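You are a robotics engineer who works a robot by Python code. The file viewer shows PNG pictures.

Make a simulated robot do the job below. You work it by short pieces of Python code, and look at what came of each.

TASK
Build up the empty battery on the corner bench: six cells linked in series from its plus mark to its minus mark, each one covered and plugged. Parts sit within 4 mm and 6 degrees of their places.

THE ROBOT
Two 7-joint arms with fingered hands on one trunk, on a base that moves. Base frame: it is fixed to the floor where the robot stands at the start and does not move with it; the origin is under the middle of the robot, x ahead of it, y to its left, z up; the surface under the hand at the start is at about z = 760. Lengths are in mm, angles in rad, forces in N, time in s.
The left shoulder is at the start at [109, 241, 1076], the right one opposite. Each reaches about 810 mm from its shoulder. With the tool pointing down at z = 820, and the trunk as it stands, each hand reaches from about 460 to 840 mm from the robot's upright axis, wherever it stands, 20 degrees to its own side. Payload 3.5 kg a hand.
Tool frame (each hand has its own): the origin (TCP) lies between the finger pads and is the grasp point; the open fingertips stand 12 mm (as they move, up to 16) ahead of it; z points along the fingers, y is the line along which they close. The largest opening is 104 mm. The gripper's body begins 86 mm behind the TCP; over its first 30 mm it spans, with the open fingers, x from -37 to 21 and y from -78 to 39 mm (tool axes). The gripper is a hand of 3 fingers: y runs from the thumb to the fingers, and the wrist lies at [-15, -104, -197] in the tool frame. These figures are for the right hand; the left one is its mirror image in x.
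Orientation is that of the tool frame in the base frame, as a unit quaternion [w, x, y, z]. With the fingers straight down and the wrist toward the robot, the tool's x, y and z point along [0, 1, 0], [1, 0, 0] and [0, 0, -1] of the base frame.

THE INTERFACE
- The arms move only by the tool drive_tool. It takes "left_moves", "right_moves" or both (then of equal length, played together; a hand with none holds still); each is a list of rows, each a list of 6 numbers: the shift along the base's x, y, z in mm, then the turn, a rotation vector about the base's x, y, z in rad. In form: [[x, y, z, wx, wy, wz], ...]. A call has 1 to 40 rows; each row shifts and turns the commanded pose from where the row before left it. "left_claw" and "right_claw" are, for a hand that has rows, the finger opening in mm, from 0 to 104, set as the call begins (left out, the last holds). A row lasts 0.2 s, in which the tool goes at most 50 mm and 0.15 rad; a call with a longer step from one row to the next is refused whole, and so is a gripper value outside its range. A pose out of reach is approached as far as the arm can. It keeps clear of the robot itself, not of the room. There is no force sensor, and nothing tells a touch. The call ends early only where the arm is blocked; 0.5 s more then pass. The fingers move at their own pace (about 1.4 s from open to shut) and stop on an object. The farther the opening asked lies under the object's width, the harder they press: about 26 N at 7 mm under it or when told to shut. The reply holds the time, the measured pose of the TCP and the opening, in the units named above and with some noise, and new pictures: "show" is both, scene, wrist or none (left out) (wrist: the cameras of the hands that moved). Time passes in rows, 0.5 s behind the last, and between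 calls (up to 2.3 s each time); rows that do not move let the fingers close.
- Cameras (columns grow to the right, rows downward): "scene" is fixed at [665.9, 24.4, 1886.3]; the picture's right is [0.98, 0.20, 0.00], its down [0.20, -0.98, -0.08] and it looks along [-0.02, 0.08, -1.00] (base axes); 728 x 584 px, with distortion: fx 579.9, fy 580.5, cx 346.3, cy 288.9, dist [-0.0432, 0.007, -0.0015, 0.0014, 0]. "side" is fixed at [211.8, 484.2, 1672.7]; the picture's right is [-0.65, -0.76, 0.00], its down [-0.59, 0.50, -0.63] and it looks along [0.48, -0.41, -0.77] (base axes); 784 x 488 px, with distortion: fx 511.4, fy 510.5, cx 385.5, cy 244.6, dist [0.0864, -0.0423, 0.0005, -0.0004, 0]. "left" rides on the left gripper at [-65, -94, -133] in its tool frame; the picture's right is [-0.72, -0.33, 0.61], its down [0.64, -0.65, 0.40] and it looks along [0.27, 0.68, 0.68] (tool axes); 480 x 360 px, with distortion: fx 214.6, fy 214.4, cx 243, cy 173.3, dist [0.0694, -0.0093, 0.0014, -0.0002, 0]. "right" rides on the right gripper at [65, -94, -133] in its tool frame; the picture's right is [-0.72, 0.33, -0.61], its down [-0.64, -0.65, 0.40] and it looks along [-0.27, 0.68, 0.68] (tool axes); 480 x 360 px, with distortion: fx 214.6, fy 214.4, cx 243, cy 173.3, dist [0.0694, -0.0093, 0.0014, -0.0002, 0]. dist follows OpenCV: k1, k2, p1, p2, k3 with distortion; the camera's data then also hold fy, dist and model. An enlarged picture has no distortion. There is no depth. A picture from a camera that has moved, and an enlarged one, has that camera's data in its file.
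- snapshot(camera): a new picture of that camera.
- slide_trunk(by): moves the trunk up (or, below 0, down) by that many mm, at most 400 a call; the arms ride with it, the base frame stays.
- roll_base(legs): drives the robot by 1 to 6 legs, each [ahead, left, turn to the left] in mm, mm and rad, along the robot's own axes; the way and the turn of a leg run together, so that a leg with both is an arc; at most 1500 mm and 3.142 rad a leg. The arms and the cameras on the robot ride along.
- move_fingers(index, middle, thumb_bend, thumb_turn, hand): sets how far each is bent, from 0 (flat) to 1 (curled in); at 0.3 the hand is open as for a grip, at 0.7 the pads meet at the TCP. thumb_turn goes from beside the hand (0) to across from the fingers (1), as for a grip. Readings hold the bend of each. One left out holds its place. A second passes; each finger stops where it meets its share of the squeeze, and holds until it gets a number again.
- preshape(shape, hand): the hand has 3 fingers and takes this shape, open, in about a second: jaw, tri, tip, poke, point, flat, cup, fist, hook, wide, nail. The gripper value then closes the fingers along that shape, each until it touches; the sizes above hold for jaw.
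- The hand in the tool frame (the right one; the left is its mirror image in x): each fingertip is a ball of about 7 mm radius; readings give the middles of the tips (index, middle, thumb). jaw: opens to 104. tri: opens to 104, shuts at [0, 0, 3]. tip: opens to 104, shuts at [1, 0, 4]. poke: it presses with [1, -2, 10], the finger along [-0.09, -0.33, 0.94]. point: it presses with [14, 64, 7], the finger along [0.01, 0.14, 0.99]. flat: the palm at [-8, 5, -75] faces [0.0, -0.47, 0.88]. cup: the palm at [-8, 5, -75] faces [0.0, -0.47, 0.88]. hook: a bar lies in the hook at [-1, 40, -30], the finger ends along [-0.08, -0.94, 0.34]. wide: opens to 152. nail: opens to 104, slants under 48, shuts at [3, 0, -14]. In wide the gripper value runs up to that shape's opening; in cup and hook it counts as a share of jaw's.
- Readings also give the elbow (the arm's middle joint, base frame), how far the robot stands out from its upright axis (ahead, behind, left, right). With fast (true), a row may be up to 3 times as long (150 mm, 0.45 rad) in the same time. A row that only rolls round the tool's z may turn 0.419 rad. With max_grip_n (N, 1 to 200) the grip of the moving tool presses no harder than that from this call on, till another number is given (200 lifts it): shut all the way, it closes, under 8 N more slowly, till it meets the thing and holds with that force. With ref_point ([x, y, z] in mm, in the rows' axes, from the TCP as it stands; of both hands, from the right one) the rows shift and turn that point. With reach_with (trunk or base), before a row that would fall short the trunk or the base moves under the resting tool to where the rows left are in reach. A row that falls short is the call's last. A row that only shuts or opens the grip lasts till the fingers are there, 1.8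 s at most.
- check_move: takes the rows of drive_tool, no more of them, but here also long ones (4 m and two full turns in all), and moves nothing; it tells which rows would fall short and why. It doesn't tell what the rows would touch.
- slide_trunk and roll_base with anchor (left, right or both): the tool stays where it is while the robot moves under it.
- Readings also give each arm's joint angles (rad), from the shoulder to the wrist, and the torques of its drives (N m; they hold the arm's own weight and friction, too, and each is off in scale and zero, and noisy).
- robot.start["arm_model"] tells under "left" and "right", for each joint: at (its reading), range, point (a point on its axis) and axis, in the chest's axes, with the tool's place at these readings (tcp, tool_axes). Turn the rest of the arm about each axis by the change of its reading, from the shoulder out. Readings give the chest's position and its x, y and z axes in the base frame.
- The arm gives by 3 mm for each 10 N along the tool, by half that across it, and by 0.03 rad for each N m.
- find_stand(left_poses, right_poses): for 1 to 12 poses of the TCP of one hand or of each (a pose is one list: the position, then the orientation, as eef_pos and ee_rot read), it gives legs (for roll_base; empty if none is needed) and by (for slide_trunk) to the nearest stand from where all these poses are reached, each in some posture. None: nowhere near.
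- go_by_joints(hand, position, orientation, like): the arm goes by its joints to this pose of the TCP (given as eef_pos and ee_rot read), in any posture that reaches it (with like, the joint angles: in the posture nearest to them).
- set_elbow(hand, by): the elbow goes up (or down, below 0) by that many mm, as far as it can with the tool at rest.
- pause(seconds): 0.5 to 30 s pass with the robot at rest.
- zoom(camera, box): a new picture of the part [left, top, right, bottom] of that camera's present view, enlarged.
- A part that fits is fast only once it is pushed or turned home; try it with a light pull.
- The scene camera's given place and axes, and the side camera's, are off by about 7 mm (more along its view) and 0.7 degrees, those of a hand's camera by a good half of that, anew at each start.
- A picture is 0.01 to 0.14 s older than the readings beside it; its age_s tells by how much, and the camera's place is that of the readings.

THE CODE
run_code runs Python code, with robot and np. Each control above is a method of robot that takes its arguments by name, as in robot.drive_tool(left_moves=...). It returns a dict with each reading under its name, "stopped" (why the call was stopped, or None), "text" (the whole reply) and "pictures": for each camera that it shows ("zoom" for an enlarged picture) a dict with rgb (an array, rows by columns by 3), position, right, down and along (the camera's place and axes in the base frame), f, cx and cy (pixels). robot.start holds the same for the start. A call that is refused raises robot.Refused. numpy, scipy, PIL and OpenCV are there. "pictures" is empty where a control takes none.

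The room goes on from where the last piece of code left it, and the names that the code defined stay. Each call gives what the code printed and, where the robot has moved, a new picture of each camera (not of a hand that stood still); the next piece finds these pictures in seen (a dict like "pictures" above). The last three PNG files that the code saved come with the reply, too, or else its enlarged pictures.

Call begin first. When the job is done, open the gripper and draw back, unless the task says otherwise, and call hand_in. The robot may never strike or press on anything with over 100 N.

Request:
begin()

```text
The code runs in /workdir/runs/start0.
t: 0.0
left_eef_pos: [462.5, 329.4, 1109.5]
left_ee_rot: [0.0, 0.707, 0.707, 0.0]
left_opening: 103.7
left_shape: jaw
left_bend: [0.3, 0.3, 0.3, 0.97]
left_fingertips: [[-6.3, 58.0, 3.0], [10.7, 58.5, 4.2], [-0.2, -59.0, 2.5]]
left_joint angles: [1.775, 1.087, -0.588, 2.033, 1.438, -2.011, 0.764]
left_joint torques: [10.13, 0.22, 3.84, -0.65, -0.27, 0.64, 0.05]
left_elbow: [264.3, 502.3, 1091.3]
right_eef_pos: [558.9, -97.8, 1043.1]
right_ee_rot: [0.0, 0.707, 0.707, -0.001]
right_opening: 103.5
right_shape: jaw
right_bend: [0.3, 0.3, 0.3, 0.97]
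right_fingertips: [[6.1, 58.6, 2.9], [-10.7, 58.8, 3.9], [-0.6, -58.8, 1.9]]
right_joint angles: [1.74, 0.367, -0.89, 1.812, 0.937, -2.011, 1.061]
right_joint torques: [9.77, 0.99, 4.23, 0.05, -0.32, 0.49, -0.12]
right_elbow: [398.4, -327.4, 1070.2]
trunk travel left (down, up): [-175.0, 579.0]
robot x, y, heading: [-0.0, -0.4, -0.001]
stands out: [635.0, 240.0, 577.0, 397.0]
chest position: [89.2, -0.3, 1081.7]
chest axes: [[0.9685, 0.0, -0.2489], [0.0, 1.0, 0.0], [0.2489, 0.0, 0.9685]]
at 0 s; pictures: scene, right, left, side
```

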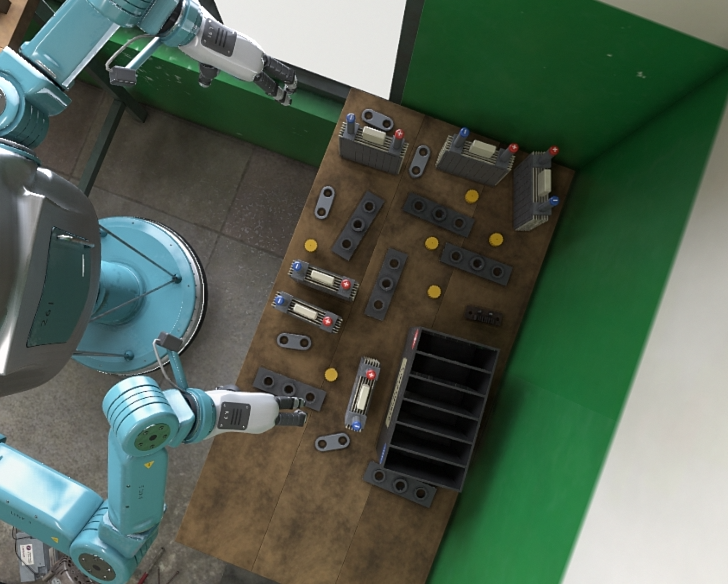

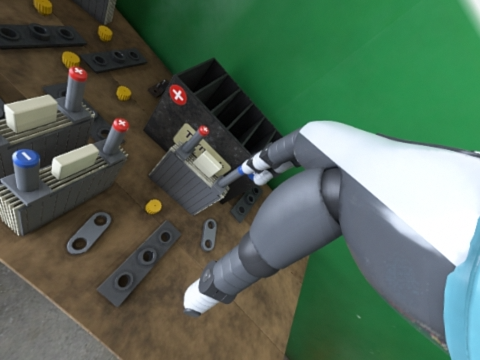

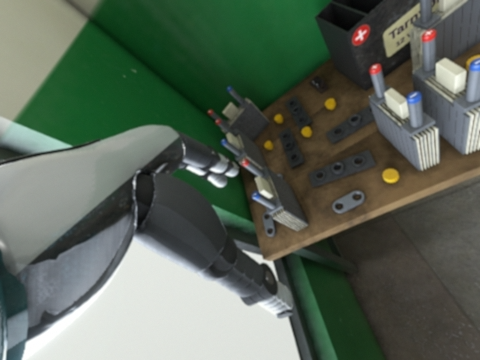

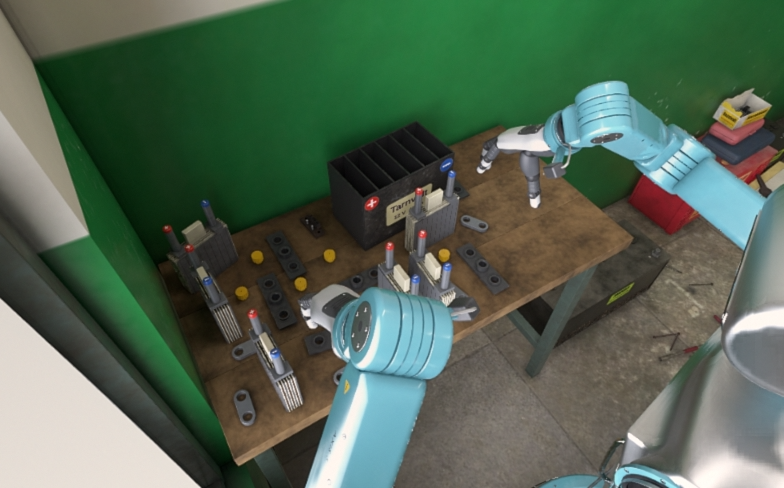

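```python
import time
print(robot.start.keys())
print(robot.start['arm_model'])
from PIL import Image
def save(p, name):
    Image.fromarray(np.asarray(p['rgb']).astype(np.uint8)).save(name)
z1=robot.zoom(camera='scene', box=[350,300,530,520])['pictures']['zoom']; save(z1,'z1.png')
z2=robot.zoom(camera='scene', box=[320,90,580,300])['pictures']['zoom']; save(z2,'z2.png')
z3=robot.zoom(camera='scene', box=[240,220,440,470])['pictures']['zoom']; save(z3,'z3.png')
print({k:(v if k!='rgb' else v.shape) for k,v in z1.items()})
print({k:(v if k!='rgb' else v.shape) for k,v in robot.start['pictures']['scene'].items()})
```

```text
dict_keys(['stopped', 'text', 't', 'left_eef_pos', 'left_ee_rot', 'left_opening', 'left_shape', 'left_bend', 'left_fingertips', 'left_joint angles', 'left_joint torques', 'left_elbow', 'right_eef_pos', 'right_ee_rot', 'right_opening', 'right_shape', 'right_bend', 'right_fingertips', 'right_joint angles', 'right_joint torques', 'right_elbow', 'trunk travel left (down, up)', 'robot x, y, heading', 'stands out', 'chest position', 'chest axes', 'pictures', 'arm_model'])
{'left': {'at': [1.77587, 1.08664, -0.58818, 2.03348, 1.43798, -2.0101, 0.76411], 'range': [[-1.15192, 2.96706], [-0.40143, 2.56563], [-2.56563, 2.56563], [0.03491, 2.51327], [-2.86234, 2.86234], [-2.00713, 2.00713], [-3.00197, 3.00197]], 'point': [[20.0, 173.5, 0.0], [20.0, 240.5, 0.0], [61.2, 320.6, 8.6], [166.4, 500.0, 54.9], [188.8, 463.7, 138.2], [203.1, 345.1, 285.1], [246.0, 345.1, 250.8]], 'axis': [[0.0, -1.0, 0.0], [-0.2036, 0.0, 0.979], [-0.4557, -0.8851, -0.0948], [0.8339, -0.3872, -0.3933], [-0.0752, 0.6262, -0.776], [-0.4315, -0.722, -0.5408], [-0.7816, 0.0, 0.6238]], 'slides': [False, False, False, False, False, False, False], 'tcp': [353.3, 330.0, 120.0], 'tool_axes': [[0.0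, 1.0, 0.0], [0.9685, 0.0, 0.2488], [0.2488, 0.0, -0.9685]]}, 'right': {'at': [1.7394, 0.36617, -0.89047, 1.81252, 0.93777, -2.0101, 1.06133], 'range': [[-1.15192, 2.96706], [-0.40143, 2.56563], [-2.56563, 2.56563], [0.03491, 2.51327], [-2.86234, 2.86234], [-2.00713, 2.00713], [-3.00197, 3.00197]], 'point': [[20.0, -173.5, 0.0], [20.0, -240.5, 0.0], [103.3, -272.9, 14.2], [302.5, -327.7, 66.4], [324.3, -262.2, 129.7], [313.6, -112.6, 245.2], [356.6, -112.6, 210.9]], 'axis': [[0.0, -1.0, 0.0], [0.1677, 0.0, -0.9858], [0.9205, -0.358, 0.1566], [-0.3524, -0.5874, 0.7285], [-0.0563, 0.7904, 0.61], [0.5446, -0.4878, 0.6823], [0.7813, -0.0006, -0.6241]], 'slides': [False, False, False, False, False, False, False], 'tcp': [463.8, -97.6, 80.1], 'tool_axes': [[0.0006, 1.0, -0.0003], [0.9687, -0.0005, 0.2484], [0.2484, -0.0004, -0.9687]]}}
{'position': array([ 665.9,   24.4, 1886.3]), 'right': array([0.9804, 0.1973, 0.    ]), 'down': array([ 0.1967, -0.9774, -0.0771]), 'along': array([-0.0152,  0.0755, -0.997 ]), 'f': 1513.5, 'cx': 116.9, 'cy': -29.0, 'age_s': 0.043, 'rgb': (581, 728, 3)}
{'position': array([ 665.9,   24.4, 1886.3]), 'right': array([0.9804, 0.1973, 0.    ]), 'down': array([ 0.1967, -0.9774, -0.0771]), 'along': array([-0.0152,  0.0755, -0.997 ]), 'f': 579.9, 'cx': 346.3, 'cy': 288.9, 'fy': 580.5, 'dist': array([-0.0432,  0.007 , -0.0015,  0.0014,  0.    ]), 'model': 'radial', 'age_s': 0.043, 'rgb': (584, 728, 3)}
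at 0 s; pictures: z1.png, z2.png, z3.png
```

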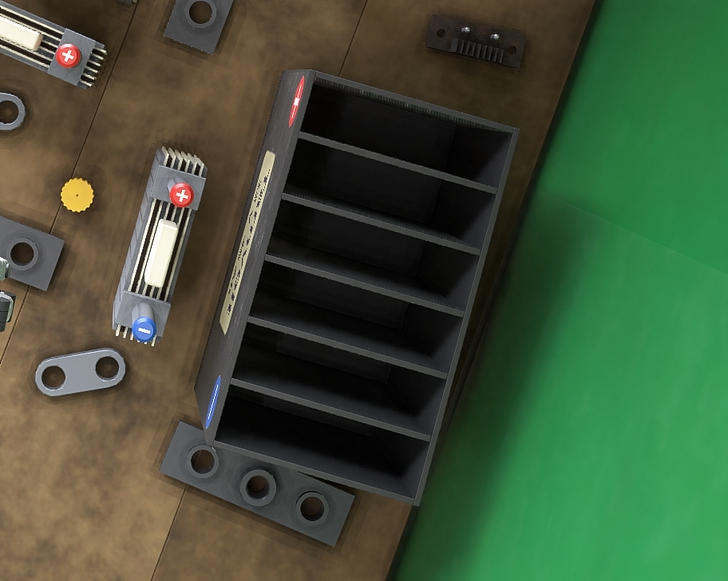

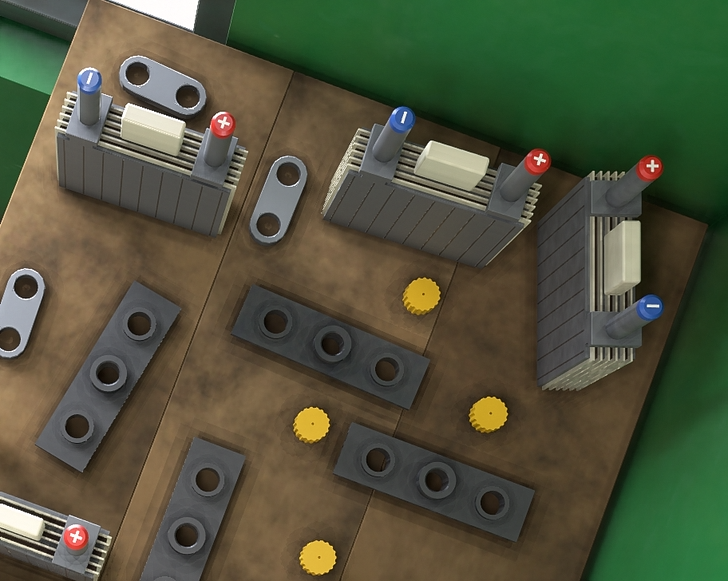

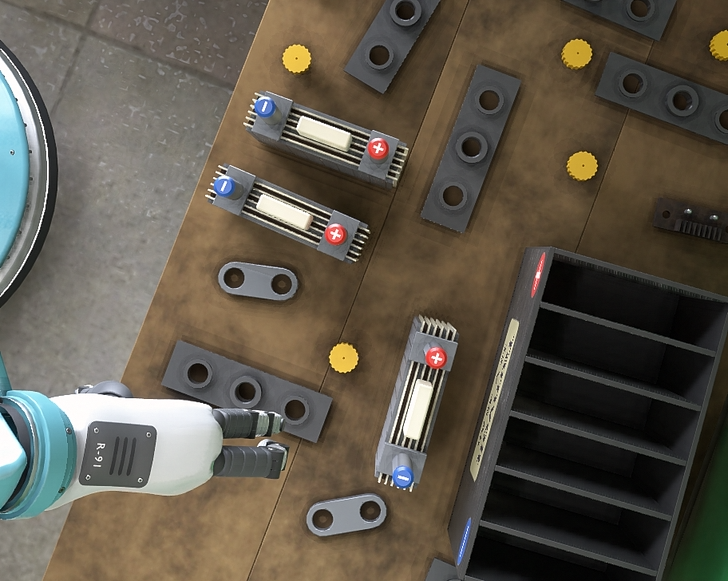

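```python
z1=robot.zoom(camera='side', box=[310,110,490,260])['pictures']['zoom']; save(z1,'z1.png')
z2=robot.zoom(camera='side', box=[150,190,330,340])['pictures']['zoom']; save(z2,'z2.png')
z3=robot.zoom(camera='right', box=[0,50,220,320])['pictures']['zoom']; save(z3,'z3.png')
for z in (z1,z2,z3): print({k:(v if k!='rgb' else v.shape) for k,v in z.items()})
```

```text
{'position': array([ 211.8,  484.2, 1672.7]), 'right': array([-0.6513, -0.7588,  0.    ]), 'down': array([-0.5862,  0.5032, -0.6349]), 'along': array([ 0.4818, -0.4135, -0.7726]), 'f': 1669.6, 'cx': 345.0, 'cy': 437.8, 'age_s': 0.052, 'rgb': (488, 784, 3)}
{'position': array([ 211.8,  484.2, 1672.7]), 'right': array([-0.6513, -0.7588,  0.    ]), 'down': array([-0.5862,  0.5032, -0.6349]), 'along': array([ 0.4818, -0.4135, -0.7726]), 'f': 1667.8, 'cx': 859.8, 'cy': 177.8, 'age_s': 0.052, 'rgb': (488, 784, 3)}
{'position': array([ 463.8,  -32.6, 1176.8]), 'right': array([ 0.327 , -0.7185,  0.6139]), 'down': array([-0.6526, -0.6415, -0.4032]), 'along': array([ 0.6835, -0.2688, -0.6786]), 'f': 292.1, 'cx': 327.1, 'cy': 164.7, 'age_s': 0.052, 'rgb': (358, 480, 3)}
at 0 s; pictures: z1.png, z2.png, z3.png
```

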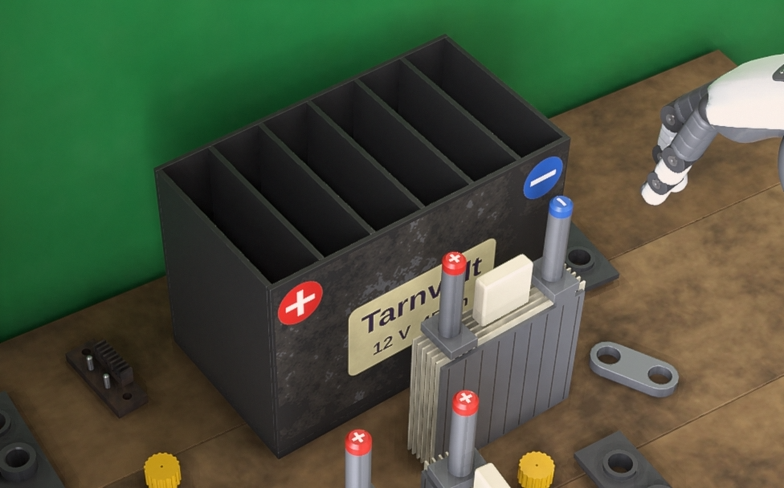

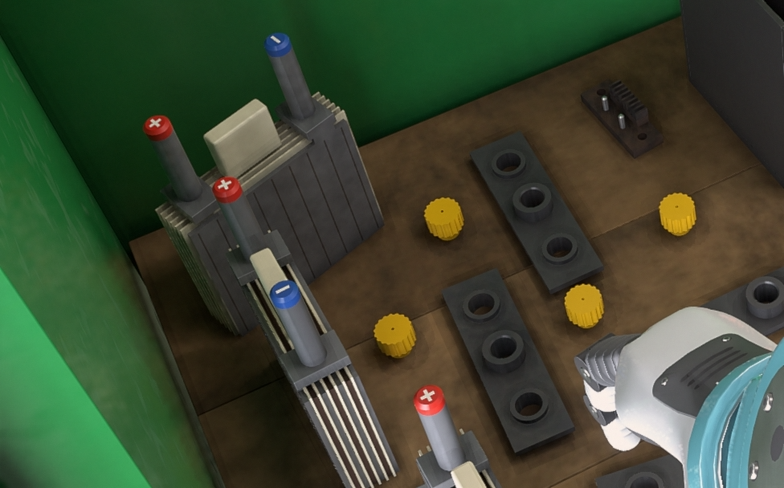

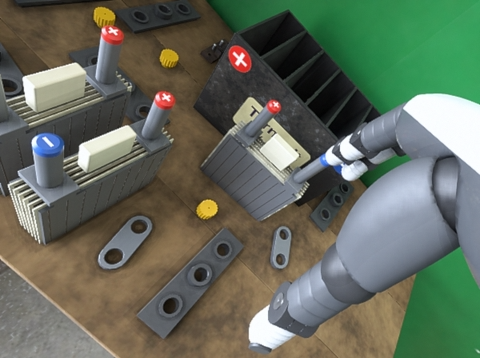

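```python
import cv2, pickle, os
from scipy.spatial.transform import Rotation as Rot
from scipy.optimize import least_squares
np.set_printoptions(precision=2, suppress=True, linewidth=160)
def camR(p):
    R=np.array([p['right'],p['down'],p['along']],float)
    U,S,Vt=np.linalg.svd(R); return U@Vt
def Kmat(p): return np.array([[p['f'],0,p['cx']],[0,p.get('fy',p['f']),p['cy']],[0,0,1.]])
def proj(p,X):
    X=np.atleast_2d(np.asarray(X,float)); c=(X-p['position'])@camR(p).T
    x=c[:,0]/c[:,2]; y=c[:,1]/c[:,2]
    if p.get('dist') is not None:
        k1,k2,p1,p2,k3=p['dist']; r2=x*x+y*y; s=1+k1*r2+k2*r2**2+k3*r2**3
        x,y=x*s+2*p1*x*y+p2*(r2+2*x*x), y*s+p1*(r2+2*y*y)+2*p2*x*y
    return np.c_[p['f']*x+p['cx'], p.get('fy',p['f'])*y+p['cy']]
def ray(p,uv):
    uv=np.atleast_2d(np.asarray(uv,float))
    if p.get('dist') is not None:
        n=cv2.undistortPointsIter(uv.reshape(-1,1,2),Kmat(p),np.asarray(p['dist'],float),None,None,(3,50,1e-9)).reshape(-1,2)
    else:
        n=np.c_[(uv[:,0]-p['cx'])/p['f'],(uv[:,1]-p['cy'])/p.get('fy',p['f'])]
    d=np.c_[n,np.ones(len(n))]@camR(p); return d/np.linalg.norm(d,axis=1,keepdims=True)
def onz(p,uv,z):
    d=ray(p,uv); t=(z-p['position'][2])/d[:,2]; return p['position']+d*t[:,None]
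def tri(obs):
    A=np.zeros((3,3)); b=np.zeros(3); L=[]
    for p,uv in obs:
        d=ray(p,uv)[0]; M=np.eye(3)-np.outer(d,d); A+=M; b+=M@p['position']; L.append((M,p['position']))
    X=np.linalg.solve(A,b); return X,[float(np.linalg.norm(M@(X-o))) for M,o in L]
def mosaic(cam,box,scale=5.0,tile=None):
    full=robot.snapshot(camera=cam)['pictures'][cam]
    H,W=full['rgb'].shape[:2]
    f=full['f']*scale
    cs=np.array([[box[0],box[1]],[box[2],box[1]],[box[0],box[3]],[box[2],box[3]]],float)
    d=ray(full,cs)@camR(full).T; n=d[:,:2]/d[:,2:]
    lo=n.min(0)*f; hi=n.max(0)*f
    out={k:full[k] for k in ('position','right','down','along')}; out.update(f=f,cx=-lo[0],cy=-lo[1])
    w,h=(hi-lo).astype(int); img=np.zeros((h,w,3),np.uint8)
    tw,th=W/scale,H/scale
    nx=int(np.ceil((box[2]-box[0])/(tw*0.92))); ny=int(np.ceil((box[3]-box[1])/(th*0.92)))
    xs=np.linspace(box[0],box[2]-tw,nx) if nx>1 else [ (box[0]+box[2]-tw)/2]
    ys=np.linspace(box[1],box[3]-th,ny) if ny>1 else [ (box[1]+box[3]-th)/2]
    for y in ys:
        for x in xs:
            x0=min(max(x,0),W-tw); y0=min(max(y,0),H-th)
            z=robot.zoom(camera=cam,box=[float(x0),float(y0),float(x0+tw),float(y0+th)])['pictures']['zoom']
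            s=f/z['f']; M=np.array([[s,0,out['cx']-s*z['cx']],[0,s,out['cy']-s*z['cy']]])
            t=cv2.warpAffine(np.asarray(z['rgb']),M,(w,h),flags=cv2.INTER_CUBIC)
            m=cv2.warpAffine(np.ones(z['rgb'].shape[:2],np.uint8),M,(w,h),flags=cv2.INTER_NEAREST)
            m=cv2.erode(m,np.ones((5,5),np.uint8))>0
            img[m]=t[m]
    out['rgb']=img; return out
t0=time.time()
MS0=mosaic('scene',[230,80,590,520],5.0); print(MS0['rgb'].shape,time.time()-t0)
MD0=mosaic('side',[150,110,530,440],5.0); print(MD0['rgb'].shape,time.time()-t0)
save(MS0,'ms0.png'); save(MD0,'md0.png')
pickle.dump((MS0,MD0),open('m0.pkl','wb'))
print(os.getcwd())
```

```text
(2225, 1822, 3) 12.671605825424194
(1628, 1868, 3) 21.6463143825531
/workdir/runs/start0
at 0 s; pictures: md0.png
```

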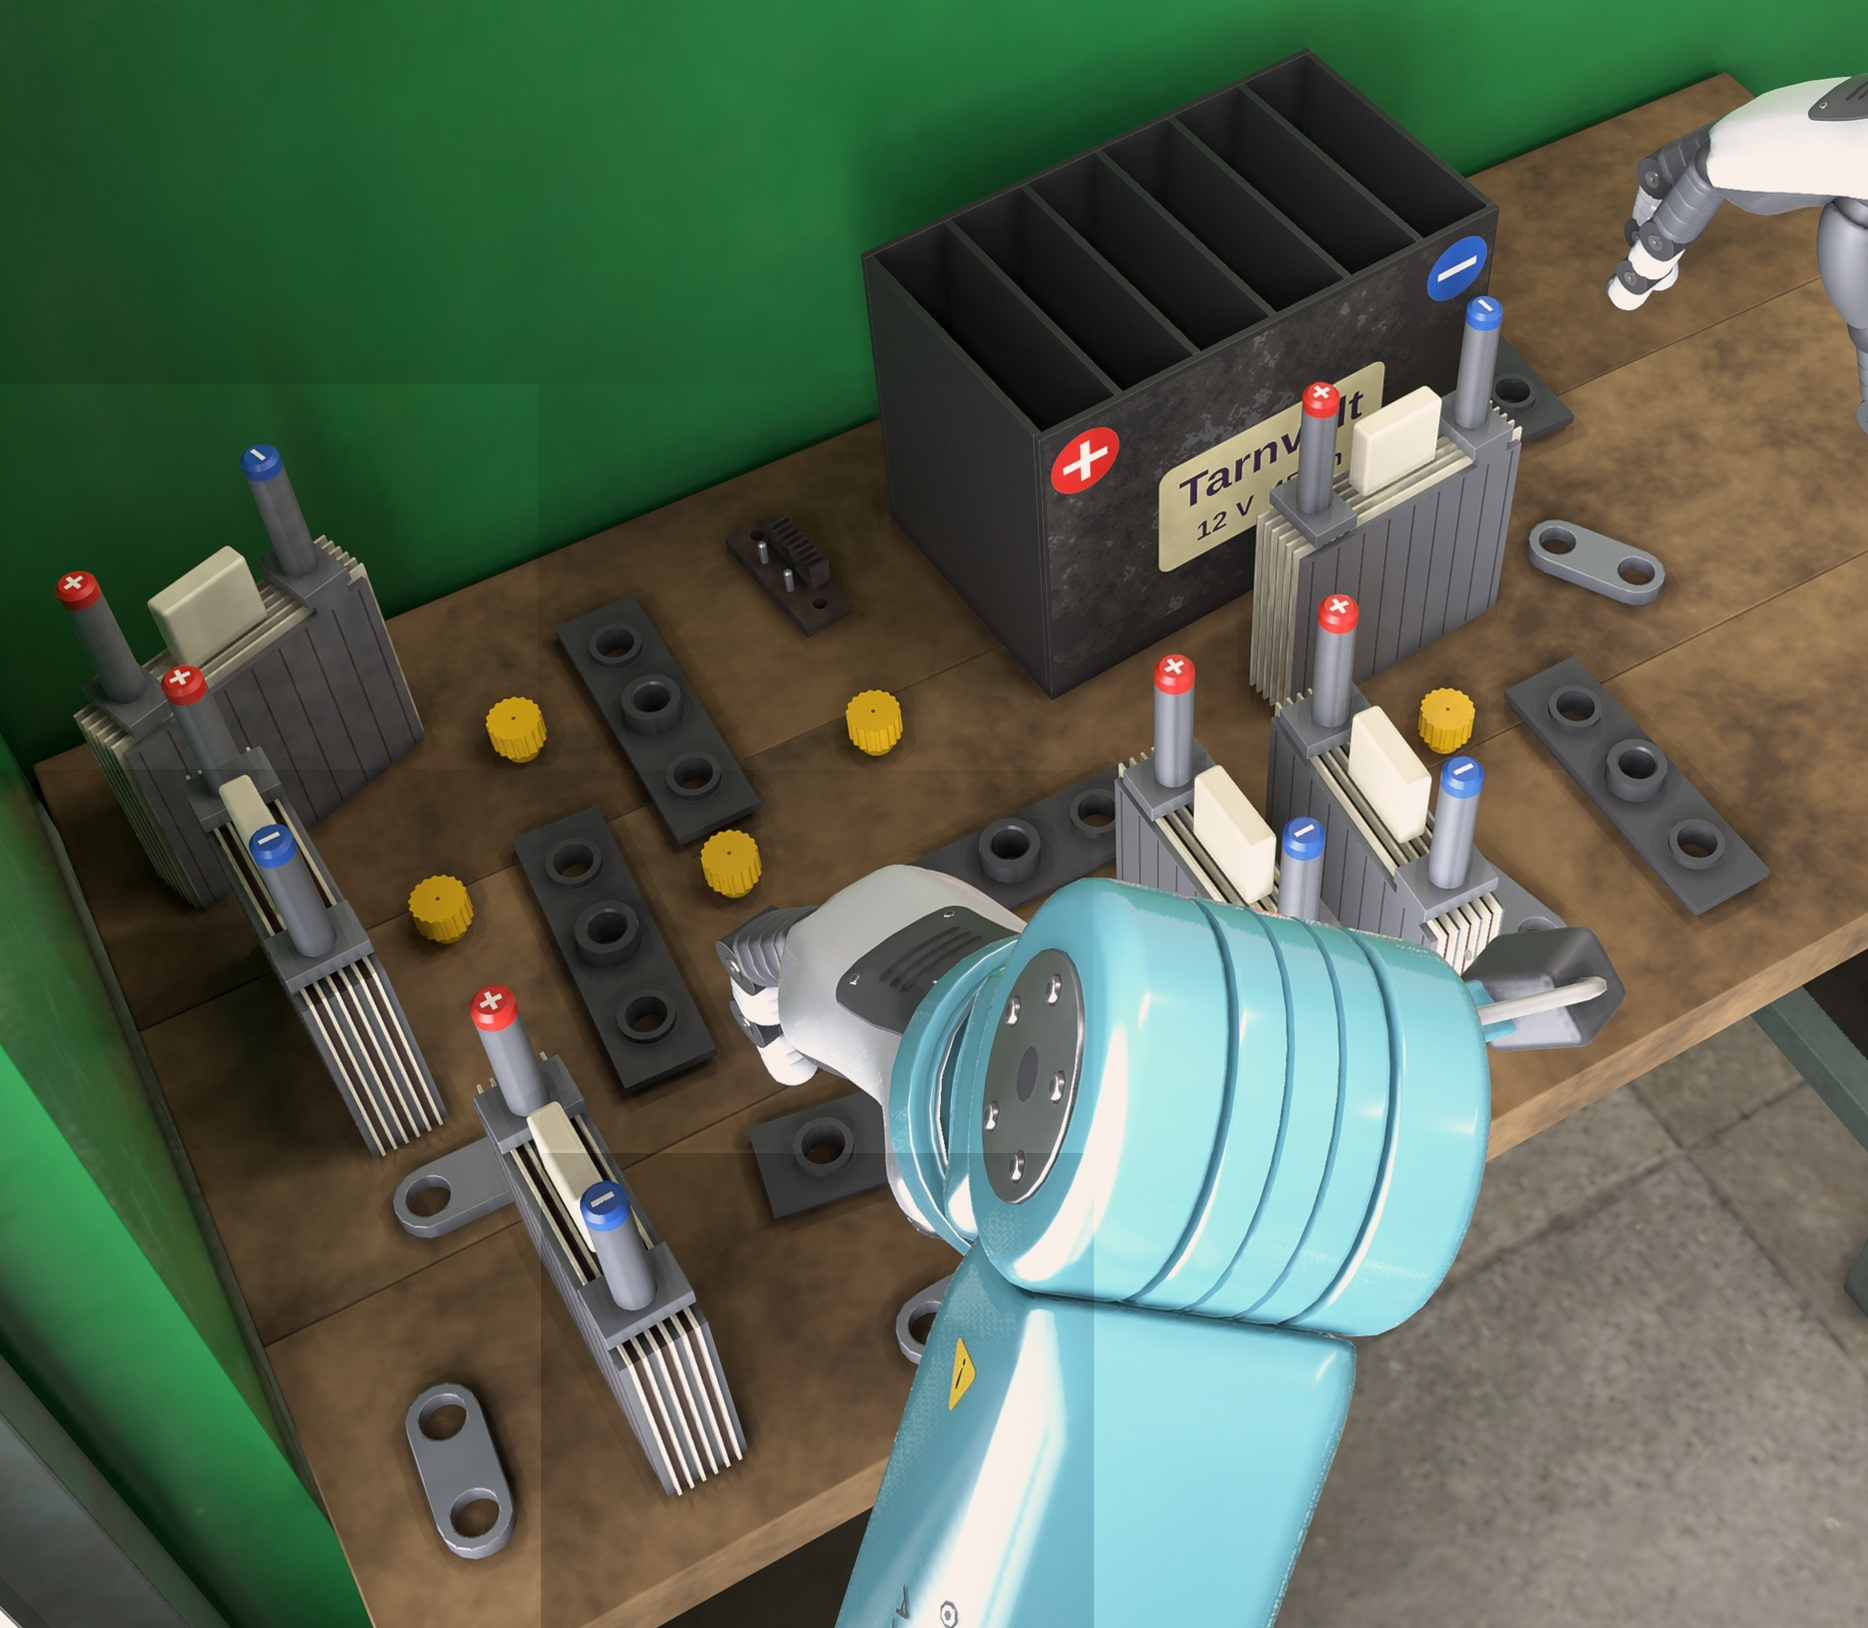

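View /workdir/runs/start0/ms0.png

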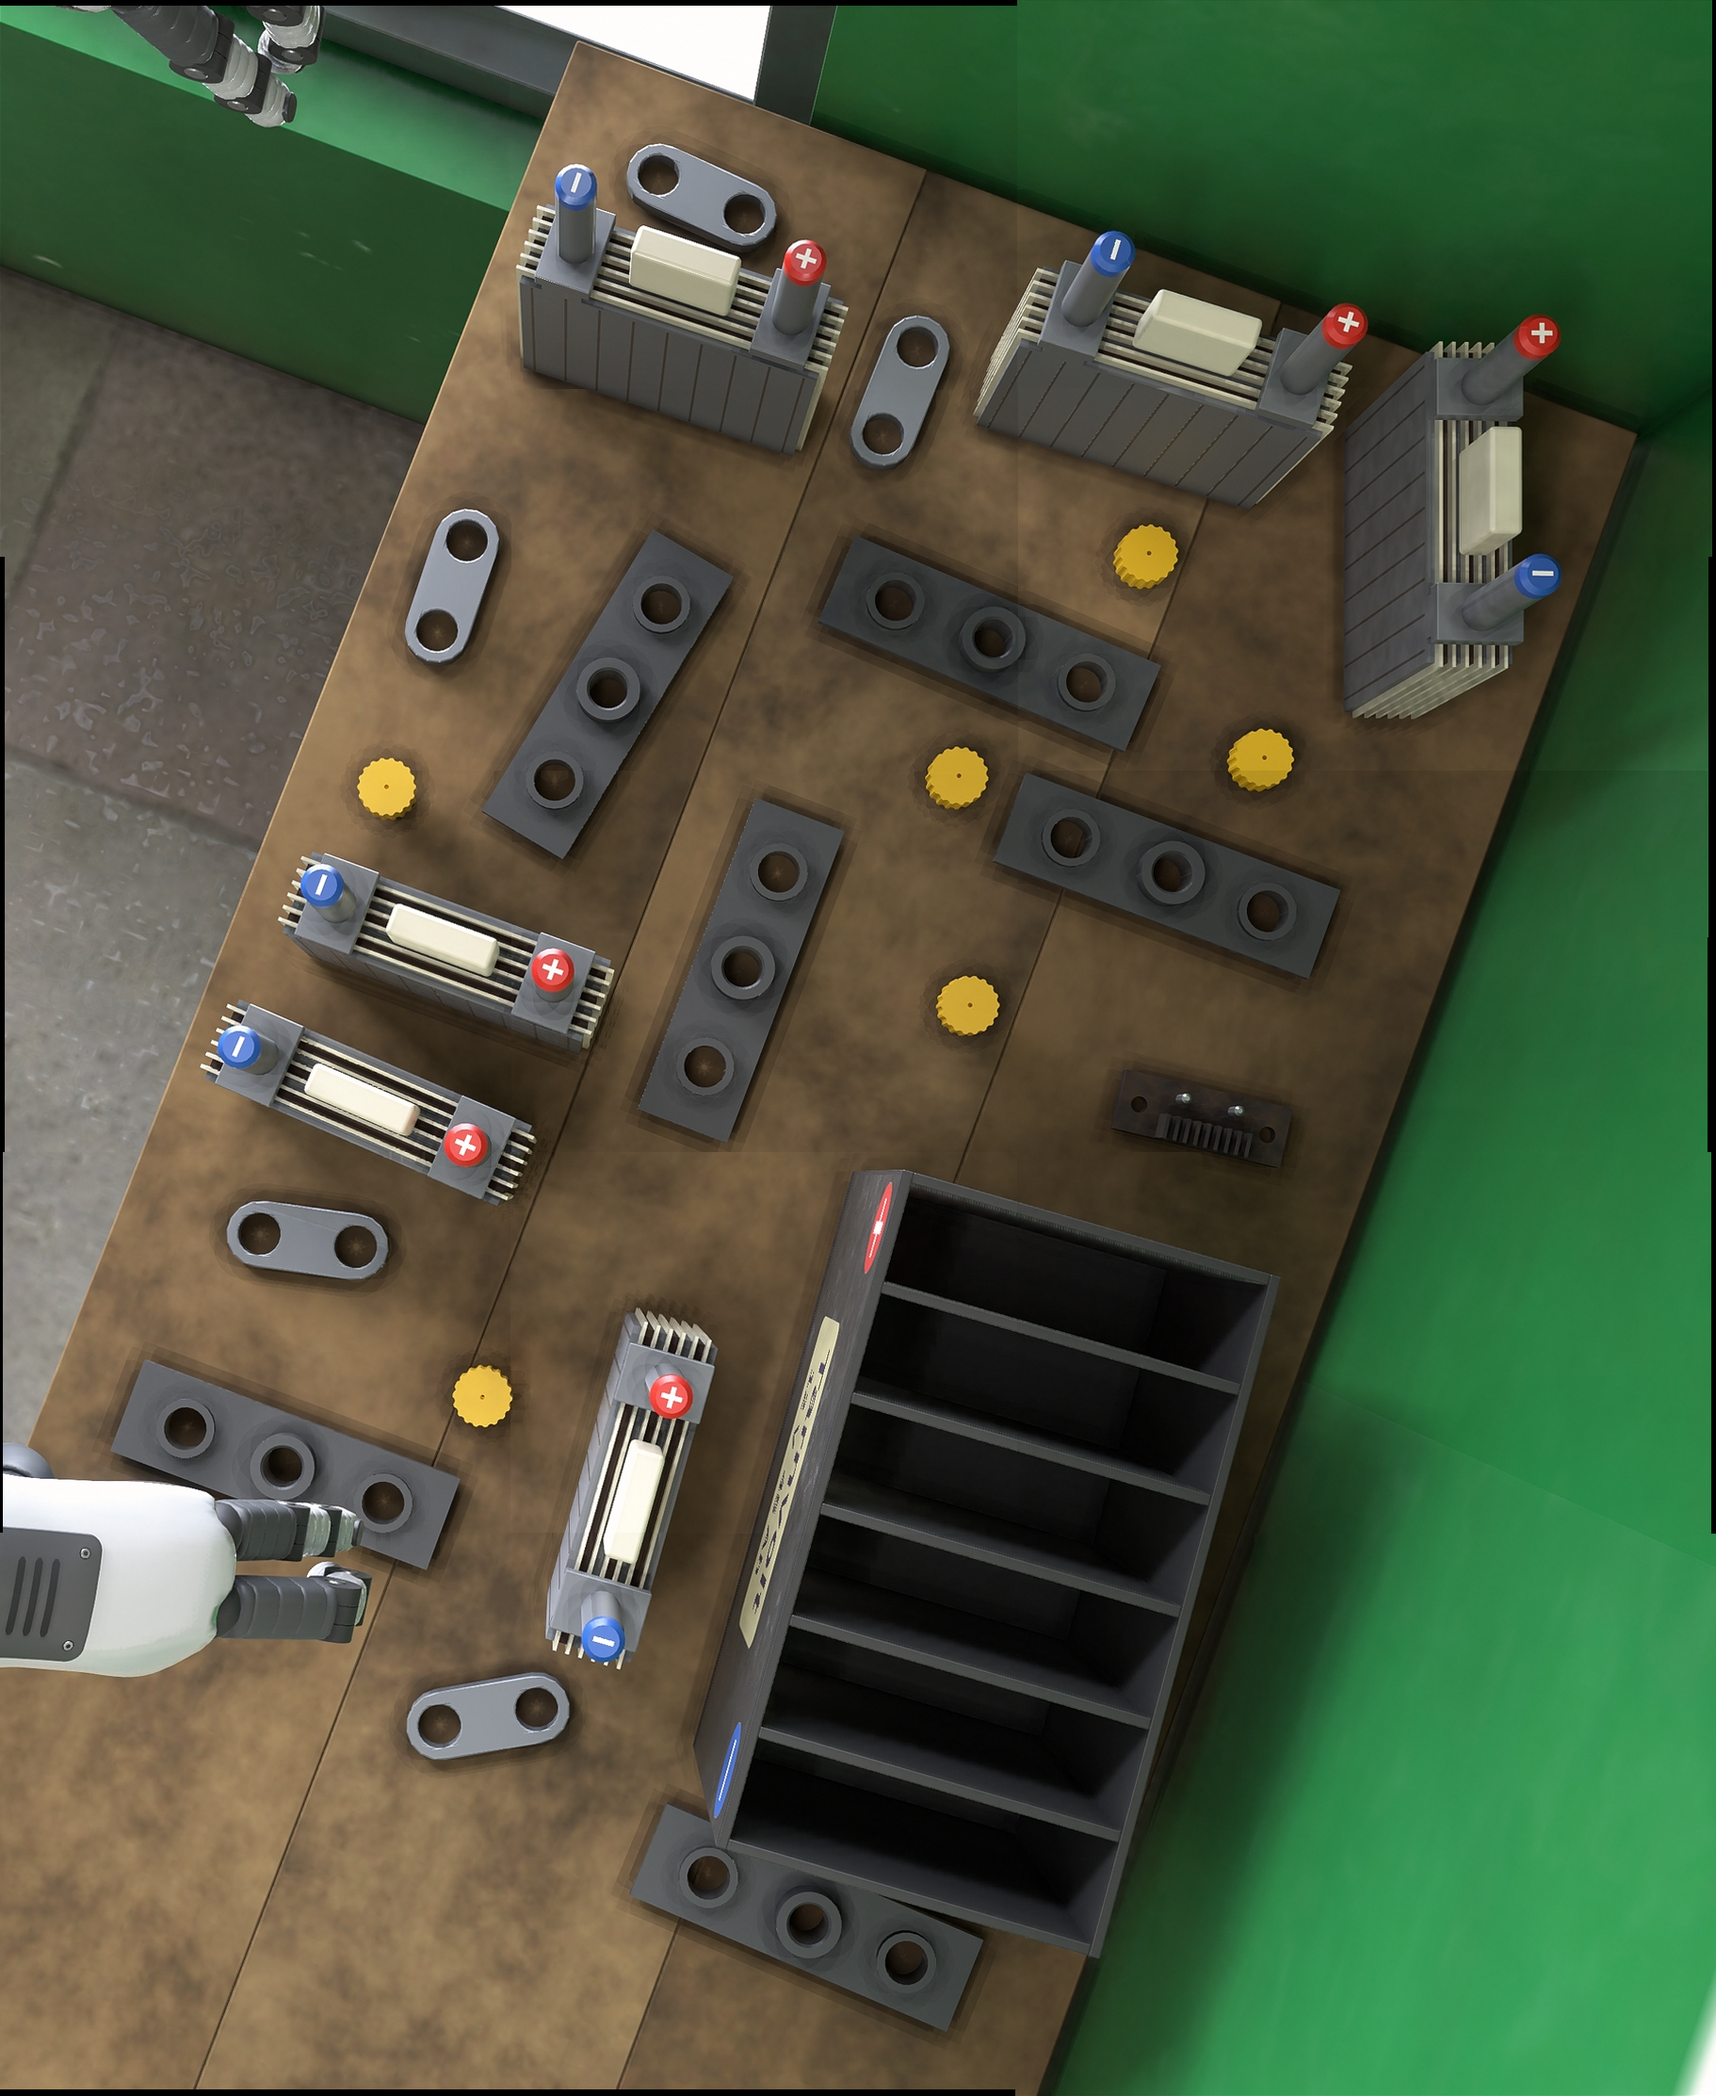

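```python
k=1822/1736
F={'A-':((583,185),(602,1198)),'A+':((815,262),(492,1000)),
'B-':((1128,253),(269,838)),'B+':((1364,326),(180,679)),
'C-':((1560,580),(258,455)),'C+':((1560,337),(73,583)),
'D-':((325,894),(1303,831)),'D+':((560,980),(1174,666)),
'E-':((241,1058),(1463,769)),'E+':((471,1158),(1339,606)),
'F-':((610,1660),(1486,305)),'F+':((680,1414),(1321,392)),
'P1':((1162,559),(437,899)),'P2':((1279,766),(513,718)),'P3':((970,785),(729,853)),'P4':((981,1016),(874,709)),'P6':((488,1413),(1447,707)),
'FL':((914,1184),(1039,436)),'BL':((1295,1291),(863,257)),'BR':((1111,1979),(1309,49)),'FR':((724,1867),(1498,207)),'FLb':((864,1186),(1052,698)),
'tcorner':((1655,438),(34,768)),
'L1a':((665,176),(475,1513)),'L1b':((753,216),(443,1415)),'L5a':((445,1745),(1637,571)),'L5b':((543,1728),(1557,542)),
'K2a':((905,607),(647,1014)),'K2m':((1005,646),(607,926)),'K2b':((1099,690),(573,859)),
'K3a':((1083,845),(693,773)),'K3m':((1187,882),(651,694)),'K3b':((1282,921),(614,642)),
'K5a':((188,1445),(1696,843)),'K5m':((286,1483),(1636,761)),'K5b':((388,1519),(1574,704)),
}
X0={}
for n,(a,b) in F.items():
    X,e=tri([(MS0,np.array(a)*k),(MD0,b)]); X0[n]=X; print(n,X,np.round(e,1))
for c in 'ABCDEF': print(c,np.linalg.norm(X0[c+'+']-X0[c+'-']))
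for a,b in (('FL','BL'),('FL','FR'),('BL','BR'),('FR','BR'),('FL','FLb'),('L1a','L1b'),('L5a','L5b'),('K2a','K2b'),('K5a','K5b')): print(a,b,np.linalg.norm(X0[a]-X0[b]))
```

```text
A- [603.7  370.83 965.12] [0.4 0.4]
A+ [686.5  359.41 966.11] [0.6 0.6]
B- [790.46 383.12 967.23] [0.6 0.6]
B+ [873.58 373.66 967.53] [0.8 0.8]
C- [953.09 299.78 969.8 ] [0.8 0.8]
C+ [939.08 382.42 969.17] [0.8 0.8]
D- [566.32 114.14 964.09] [0.9 0.9]
D+ [649.21 100.9  965.7 ] [1.3 1.3]
E- [549.75  54.36 964.23] [1.3 1.3]
E+ [631.7   36.64 965.43] [1.5 1.5]
F- [ 708.56 -115.7   968.57] [2.3 2.3]
F+ [716.03 -32.6  967.3 ] [1.8 1.8]
P1 [846.79 324.22 811.62] [1.4 1.4]
P2 [906.33 251.68 813.06] [1.5 1.5]
P3 [789.29 220.98 810.42] [1.4 1.4]
P4 [809.7  131.78 813.23] [1.9 1.9]
P6 [651.62 -56.69 810.87] [2.3 2.3]
FL [779.59  57.87 953.73] [1.2 1.2]
BL [911.58  47.29 952.11] [2.1 2.1]
BR [ 890.54 -187.07  955.33] [3.1 3.1]
FR [ 759.52 -176.8   952.88] [2.3 2.3]
FLb [779.9   58.63 789.5 ] [2. 2.]
tcorner [1036.32  417.73  790.46] [2. 2.]
L1a [623.74 444.28 795.69] [1.1 1.1]
L1b [661.8  434.46 796.73] [1.2 1.2]
L5a [ 659.62 -186.9   796.52] [3.5 3.5]
L5b [ 695.92 -172.89  795.99] [3.1 3.1]
K2a [751.59 287.64 801.98] [1.4 1.4]
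K2m [792.72 278.43 808.76] [1.4 1.4]
K2b [833.19 269.67 803.87] [1.3 1.3]
K3a [837.93 207.19 804.35] [1.7 1.7]
K3m [879.17 199.5  812.82] [1.6 1.6]
K3b [920.11 192.98 805.62] [1.5 1.5]
K5a [538.85 -93.04 796.93] [2.5 2.5]
K5m [580.19 -98.73 807.64] [2.5 2.5]
K5b [ 621.39 -105.12  802.11] [2.6 2.6]
A 83.59148233033955
B 83.65664920721862
C 83.82695536949042
D 83.95997736922308
E 83.85660243689871
F 83.4507797510262
FL BL 132.4179342803569
FL FR 235.52511925102465
BL BR 235.31922719420447
FR BR 131.4479065600312
FL FLb 164.2263756966033
L1a L1b 39.32078230296142
L5a L5b 38.91284271011639
K2a K2b 83.5725083719201
K5a K5b 83.57424935760109
at 0 s; pictures: none, as the robot has not moved
```

```python
S0=robot.start['pictures']['scene']
print('left wall at floor',onz(S0,[[150,113],[230,139],[318,167]],0))
print('bench corners',onz(MS0,np.array([[583,42],[1655,438]])*k,775),onz(S0,[[176,539],[415,583],[240,567]],775))
print('base front',onz(S0,[[208,290]],100))
zz=robot.zoom(camera='scene', box=[0,0,364,292])['pictures']['zoom']; save(zz,'z1.png')
zz=robot.zoom(camera='scene', box=[0,292,364,584])['pictures']['zoom']; save(zz,'z2.png')
zz=robot.zoom(camera='side', box=[400,180,784,488])['pictures']['zoom']; save(zz,'z3.png')
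AM=robot.start['arm_model']
def fk(side,q,chest_p,chest_ax):
    m=AM[side]; T=np.eye(4); pts=[];axs=[]
    for i in range(7):
        a=np.array(m['axis'][i]); a=a/np.linalg.norm(a); p=np.array(m['point'][i])
        pts.append(T[:3,:3]@p+T[:3,3]); axs.append(T[:3,:3]@a)
        R=Rot.from_rotvec(a*(q[i]-m['at'][i])).as_matrix(); Ti=np.eye(4); Ti[:3,:3]=R; Ti[:3,3]=p-R@p; T=T@Ti
    C=np.array(chest_ax).T; cp=np.array(chest_p)
    P=C@(T[:3,:3]@np.array(m['tcp'])+T[:3,3])+cp
    R=C@T[:3,:3]@np.array(m['tool_axes']).T
    return P,R,np.array(pts)@C.T+cp,np.array(axs)@C.T
st=robot.start
print(fk('right',st['right_joint angles'],st['chest position'],st['chest axes']))
print(st['text'])
```

```text
left wall at floor [[-129.26  618.5     0.  ]
 [ 156.59  582.57    0.  ]
 [ 464.85  546.31    0.  ]]
bench corners [[ 579.18  502.39  775.  ]
 [1042.91  425.03  775.  ]] [[ 427.1  -418.36  775.  ]
 [ 883.59 -407.46  775.  ]
 [ 556.21 -444.07  775.  ]]
base front [[219.08  71.67 100.  ]]
(array([ 558.61,  -98.59, 1044.21]), array([[ 0.,  1.,  0.],
       [ 1., -0., -0.],
       [-0.,  0., -1.]]), array([[ 108.57, -173.8 , 1076.72],
       [ 108.57, -240.8 , 1076.72],
       [ 192.76, -273.27, 1069.79],
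       [ 398.63, -328.25, 1070.91],
       [ 435.55, -262.82, 1126.83],
       [ 454.08, -113.3 , 1241.43],
       [ 487.21, -113.38, 1197.53]]), array([[ 0.  , -1.  ,  0.  ],
       [-0.08,  0.  , -1.  ],
       [ 0.93, -0.36, -0.08],
       [-0.16, -0.59,  0.79],
       [ 0.1 ,  0.79,  0.61],
       [ 0.7 , -0.49,  0.53],
       [ 0.6 , -0.  , -0.8 ]]))
t: 0.0
left_eef_pos: [462.5, 329.4, 1109.5]
left_ee_rot: [0.0, 0.707, 0.707, 0.0]
left_opening: 103.7
left_shape: jaw
left_bend: [0.3, 0.3, 0.3, 0.97]
left_fingertips: [[-6.3, 58.0, 3.0], [10.7, 58.5, 4.2], [-0.2, -59.0, 2.5]]
left_joint angles: [1.775, 1.087, -0.588, 2.033, 1.438, -2.011, 0.764]
left_joint torques: [10.13, 0.22, 3.84, -0.65, -0.27, 0.64, 0.05]
left_elbow: [264.3, 502.3, 1091.3]
right_eef_pos: [558.9, -97.8, 1043.1]
right_ee_rot: [0.0, 0.707, 0.707, -0.001]
right_opening: 103.5
right_shape: jaw
right_bend: [0.3, 0.3, 0.3, 0.97]
right_fingertips: [[6.1, 58.6, 2.9], [-10.7, 58.8, 3.9], [-0.6, -58.8, 1.9]]
right_joint angles: [1.74, 0.367, -0.89, 1.812, 0.937, -2.011, 1.061]
right_joint torques: [9.77, 0.99, 4.23, 0.05, -0.32, 0.49, -0.12]
right_elbow: [398.4, -327.4, 1070.2]
trunk travel left (down, up): [-175.0, 579.0]
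robot x, y, heading: [-0.0, -0.4, -0.001]
stands out: [635.0, 240.0, 577.0, 397.0]
chest position: [89.2, -0.3, 1081.7]
chest axes: [[0.9685, 0.0, -0.2489], [0.0, 1.0, 0.0], [0.2489, 0.0, 0.9685]]
at 0 s; pictures: z1.png, z2.png, z3.png
```

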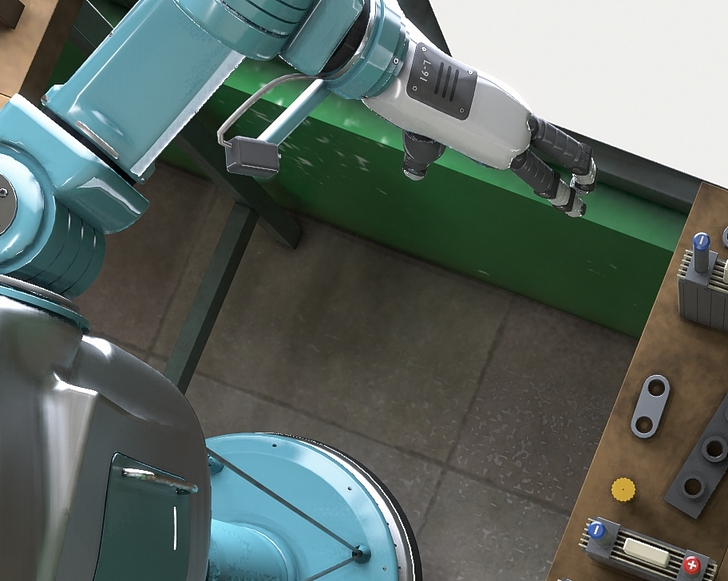

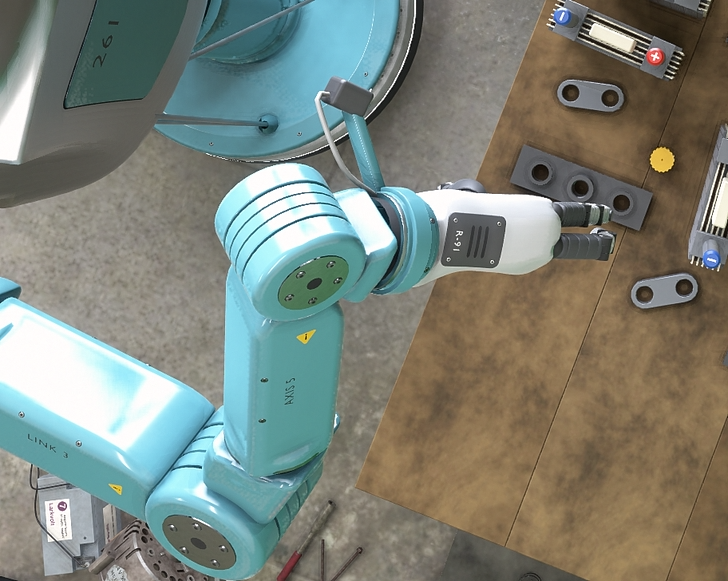

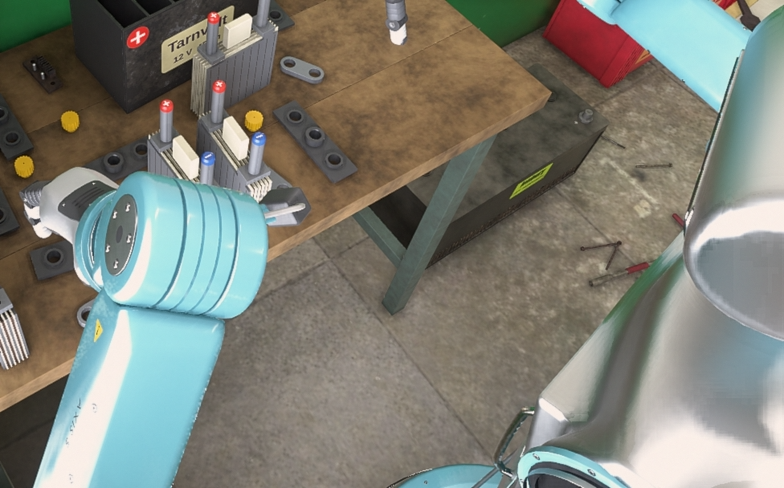

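```python
def quat(R):
    q=Rot.from_matrix(R).as_quat(); return [float(q[3]),float(q[0]),float(q[1]),float(q[2])]
def rmat(q): return Rot.from_quat([q[1],q[2],q[3],q[0]]).as_matrix()
cp,ca=st['chest position'],st['chest axes']
def show_path(side,qs,cp,ca,n=4):
    for a,b in zip(qs[:-1],qs[1:]):
        for s in np.linspace(0,1,n+1)[1:]:
            q=np.array(a)*(1-s)+np.array(b)*s
            P,R,pts,ax=fk(side,q,cp,ca)
            cam=P+R@np.array([65 if side=='right' else -65,-94,-133])
            print('%.2f'%s,'elb',pts[3].round(),'wr',pts[5].round(),'tcp',P.round(),'cam',cam.round(),'z',R[:,2].round(2),'y',R[:,1].round(2))
        print()
q0=st['left_joint angles']
qa=[0.55,0.35,-0.5,2.3,1.4,-1.3,0.76]
qb=[-0.3,0.25,-0.2,1.3,1.4,-0.4,0.76]
qc=[0.0,0.2,-0.1,0.7,1.4,0.0,0.76]
show_path('left',[q0,qa,qb,qc],cp,ca)
```

```text
0.25 elb [ 304.  467. 1031.] wr [ 412.  292. 1220.] tcp [ 478.  227. 1016.] cam [ 391.  206. 1167.] z [-0.15 -0.11 -0.98] y [ 0.95 -0.28 -0.11]
0.50 elb [311. 428. 951.] wr [ 428.  244. 1127.] tcp [443. 125. 939.] cam [ 381.  156. 1100.] z [-0.34 -0.27 -0.9 ] y [ 0.84 -0.51 -0.16]
0.75 elb [281. 381. 871.] wr [ 411.  204. 1044.] tcp [378.  34. 903.] cam [ 352.  120. 1053.] z [-0.53 -0.47 -0.71] y [ 0.74 -0.66 -0.12]
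1.00 elb [217. 331. 809.] wr [373. 172. 979.] tcp [315. -34. 914.] cam [ 318.  100. 1028.] z [-0.65 -0.65 -0.39] y [ 0.71 -0.7  -0.03]

0.25 elb [160. 325. 790.] wr [390. 191. 874.] tcp [382. -31. 843.] cam [380. 114. 942.] z [-0.5  -0.86 -0.1 ] y [ 0.85 -0.47 -0.25]
0.50 elb [ 99. 320. 785.] wr [358. 218. 757.] tcp [414.   5. 721.] cam [396. 147. 821.] z [-0.19 -0.98  0.03] y [ 0.83 -0.18 -0.53]
0.75 elb [ 37. 315. 792.] wr [272. 251. 652.] tcp [374.  70. 570.] cam [349. 195. 691.] z [ 0.13 -0.99 -0.06] y [ 0.62  0.13 -0.77]
1.00 elb [-21. 309. 812.] wr [138. 284. 583.] tcp [246. 157. 435.] cam [234. 248. 584.] z [ 0.34 -0.88 -0.32] y [ 0.27  0.42 -0.87]

0.25 elb [ -1. 306. 802.] wr [144. 298. 563.] tcp [261. 199. 400.] cam [244. 273. 559.] z [ 0.42 -0.8  -0.42] y [ 0.21  0.54 -0.82]
0.50 elb [ 19. 303. 794.] wr [149. 310. 546.] tcp [272. 242. 372.] cam [251. 296. 538.] z [ 0.49 -0.71 -0.51] y [ 0.13  0.64 -0.76]
0.75 elb [ 41. 300. 788.] wr [154. 320. 532.] tcp [277. 283. 350.] cam [256. 317. 520.] z [ 0.54 -0.6  -0.59] y [ 0.05  0.72 -0.69]
1.00 elb [ 63. 297. 783.] wr [157. 328. 521.] tcp [278. 320. 333.] cam [259. 335. 507.] z [ 0.57 -0.48 -0.66] y [-0.04  0.79 -0.61]
at 0 s; pictures: none, as the robot has not moved
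```

```python
print(onz(S0,[[10,48],[27,0],[0,60]],780), onz(S0,[[122,103],[88,192]],120))
qa=[0.9,0.35,-0.2,2.2,0.9,-1.6,0.3]
qb=[0.1,0.25,-0.25,1.7,0.3,-1.5,0.0]
qc=[0.1,0.15,-0.1,0.6,0.0,-0.3,0.0]
show_path('left',[q0,qa,qb,qc],cp,ca)
```

```text
[[-114.31  451.32  780.  ]
 [-105.97  556.94  780.  ]
 [-128.24  423.05  780.  ]] [[-174.44  595.62  120.  ]
 [-213.39  295.8   120.  ]]
0.25 elb [ 306.  469. 1049.] wr [ 392.  307. 1261.] tcp [ 499.  266. 1069.] cam [ 387.  226. 1198.] z [ 0.05 -0.02 -1.  ] y [ 0.97 -0.23  0.05]
0.50 elb [328. 430. 991.] wr [ 414.  278. 1210.] tcp [ 520.  201. 1029.] cam [ 396.  195. 1152.] z [ 0.09 -0.11 -0.99] y [ 0.91 -0.4   0.13]
0.75 elb [328. 387. 927.] wr [ 423.  258. 1156.] tcp [528. 145. 993.] cam [ 398.  170. 1108.] z [ 0.13 -0.25 -0.96] y [ 0.84 -0.49  0.24]
1.00 elb [303. 338. 866.] wr [ 423.  245. 1102.] tcp [529. 104. 964.] cam [ 395.  152. 1067.] z [ 0.16 -0.4  -0.9 ] y [ 0.8  -0.48  0.35]

0.25 elb [259. 331. 830.] wr [ 448.  244. 1017.] tcp [536. 127. 848.] cam [423. 151. 979.] z [ 0.   -0.31 -0.95] y [ 0.9  -0.41  0.14]
0.50 elb [207. 323. 803.] wr [448. 243. 921.] tcp [503. 154. 723.] cam [420. 154. 878.] z [-0.19 -0.2  -0.96] y [ 0.93 -0.35 -0.11]
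0.75 elb [151. 316. 786.] wr [418. 241. 822.] tcp [427. 183. 607.] cam [381. 158. 774.] z [-0.4  -0.06 -0.91] y [ 0.88 -0.31 -0.37]
1.00 elb [ 92. 308. 782.] wr [358. 239. 731.] tcp [312. 214. 514.] cam [306. 165. 682.] z [-0.61  0.09 -0.79] y [ 0.75 -0.27 -0.61]

0.25 elb [ 92. 302. 781.] wr [342. 261. 661.] tcp [310. 245. 441.] cam [300. 186. 605.] z [-0.57  0.08 -0.82] y [ 0.8  -0.16 -0.58]
0.50 elb [ 92. 295. 779.] wr [306. 282. 599.] tcp [286. 279. 376.] cam [271. 208. 536.] z [-0.53  0.1  -0.84] y [ 0.84 -0.08 -0.54]
0.75 elb [ 92. 289. 778.] wr [252. 297. 549.] tcp [242. 306. 326.] cam [221. 227. 481.] z [-0.5   0.14 -0.85] y [ 0.86 -0.04 -0.51]
1.00 elb [ 92. 282. 777.] wr [186. 306. 515.] tcp [182. 321. 292.] cam [155. 238. 444.] z [-0.47  0.17 -0.86] y [ 0.87 -0.04 -0.49]
at 0 s; pictures: none, as the robot has not moved
```

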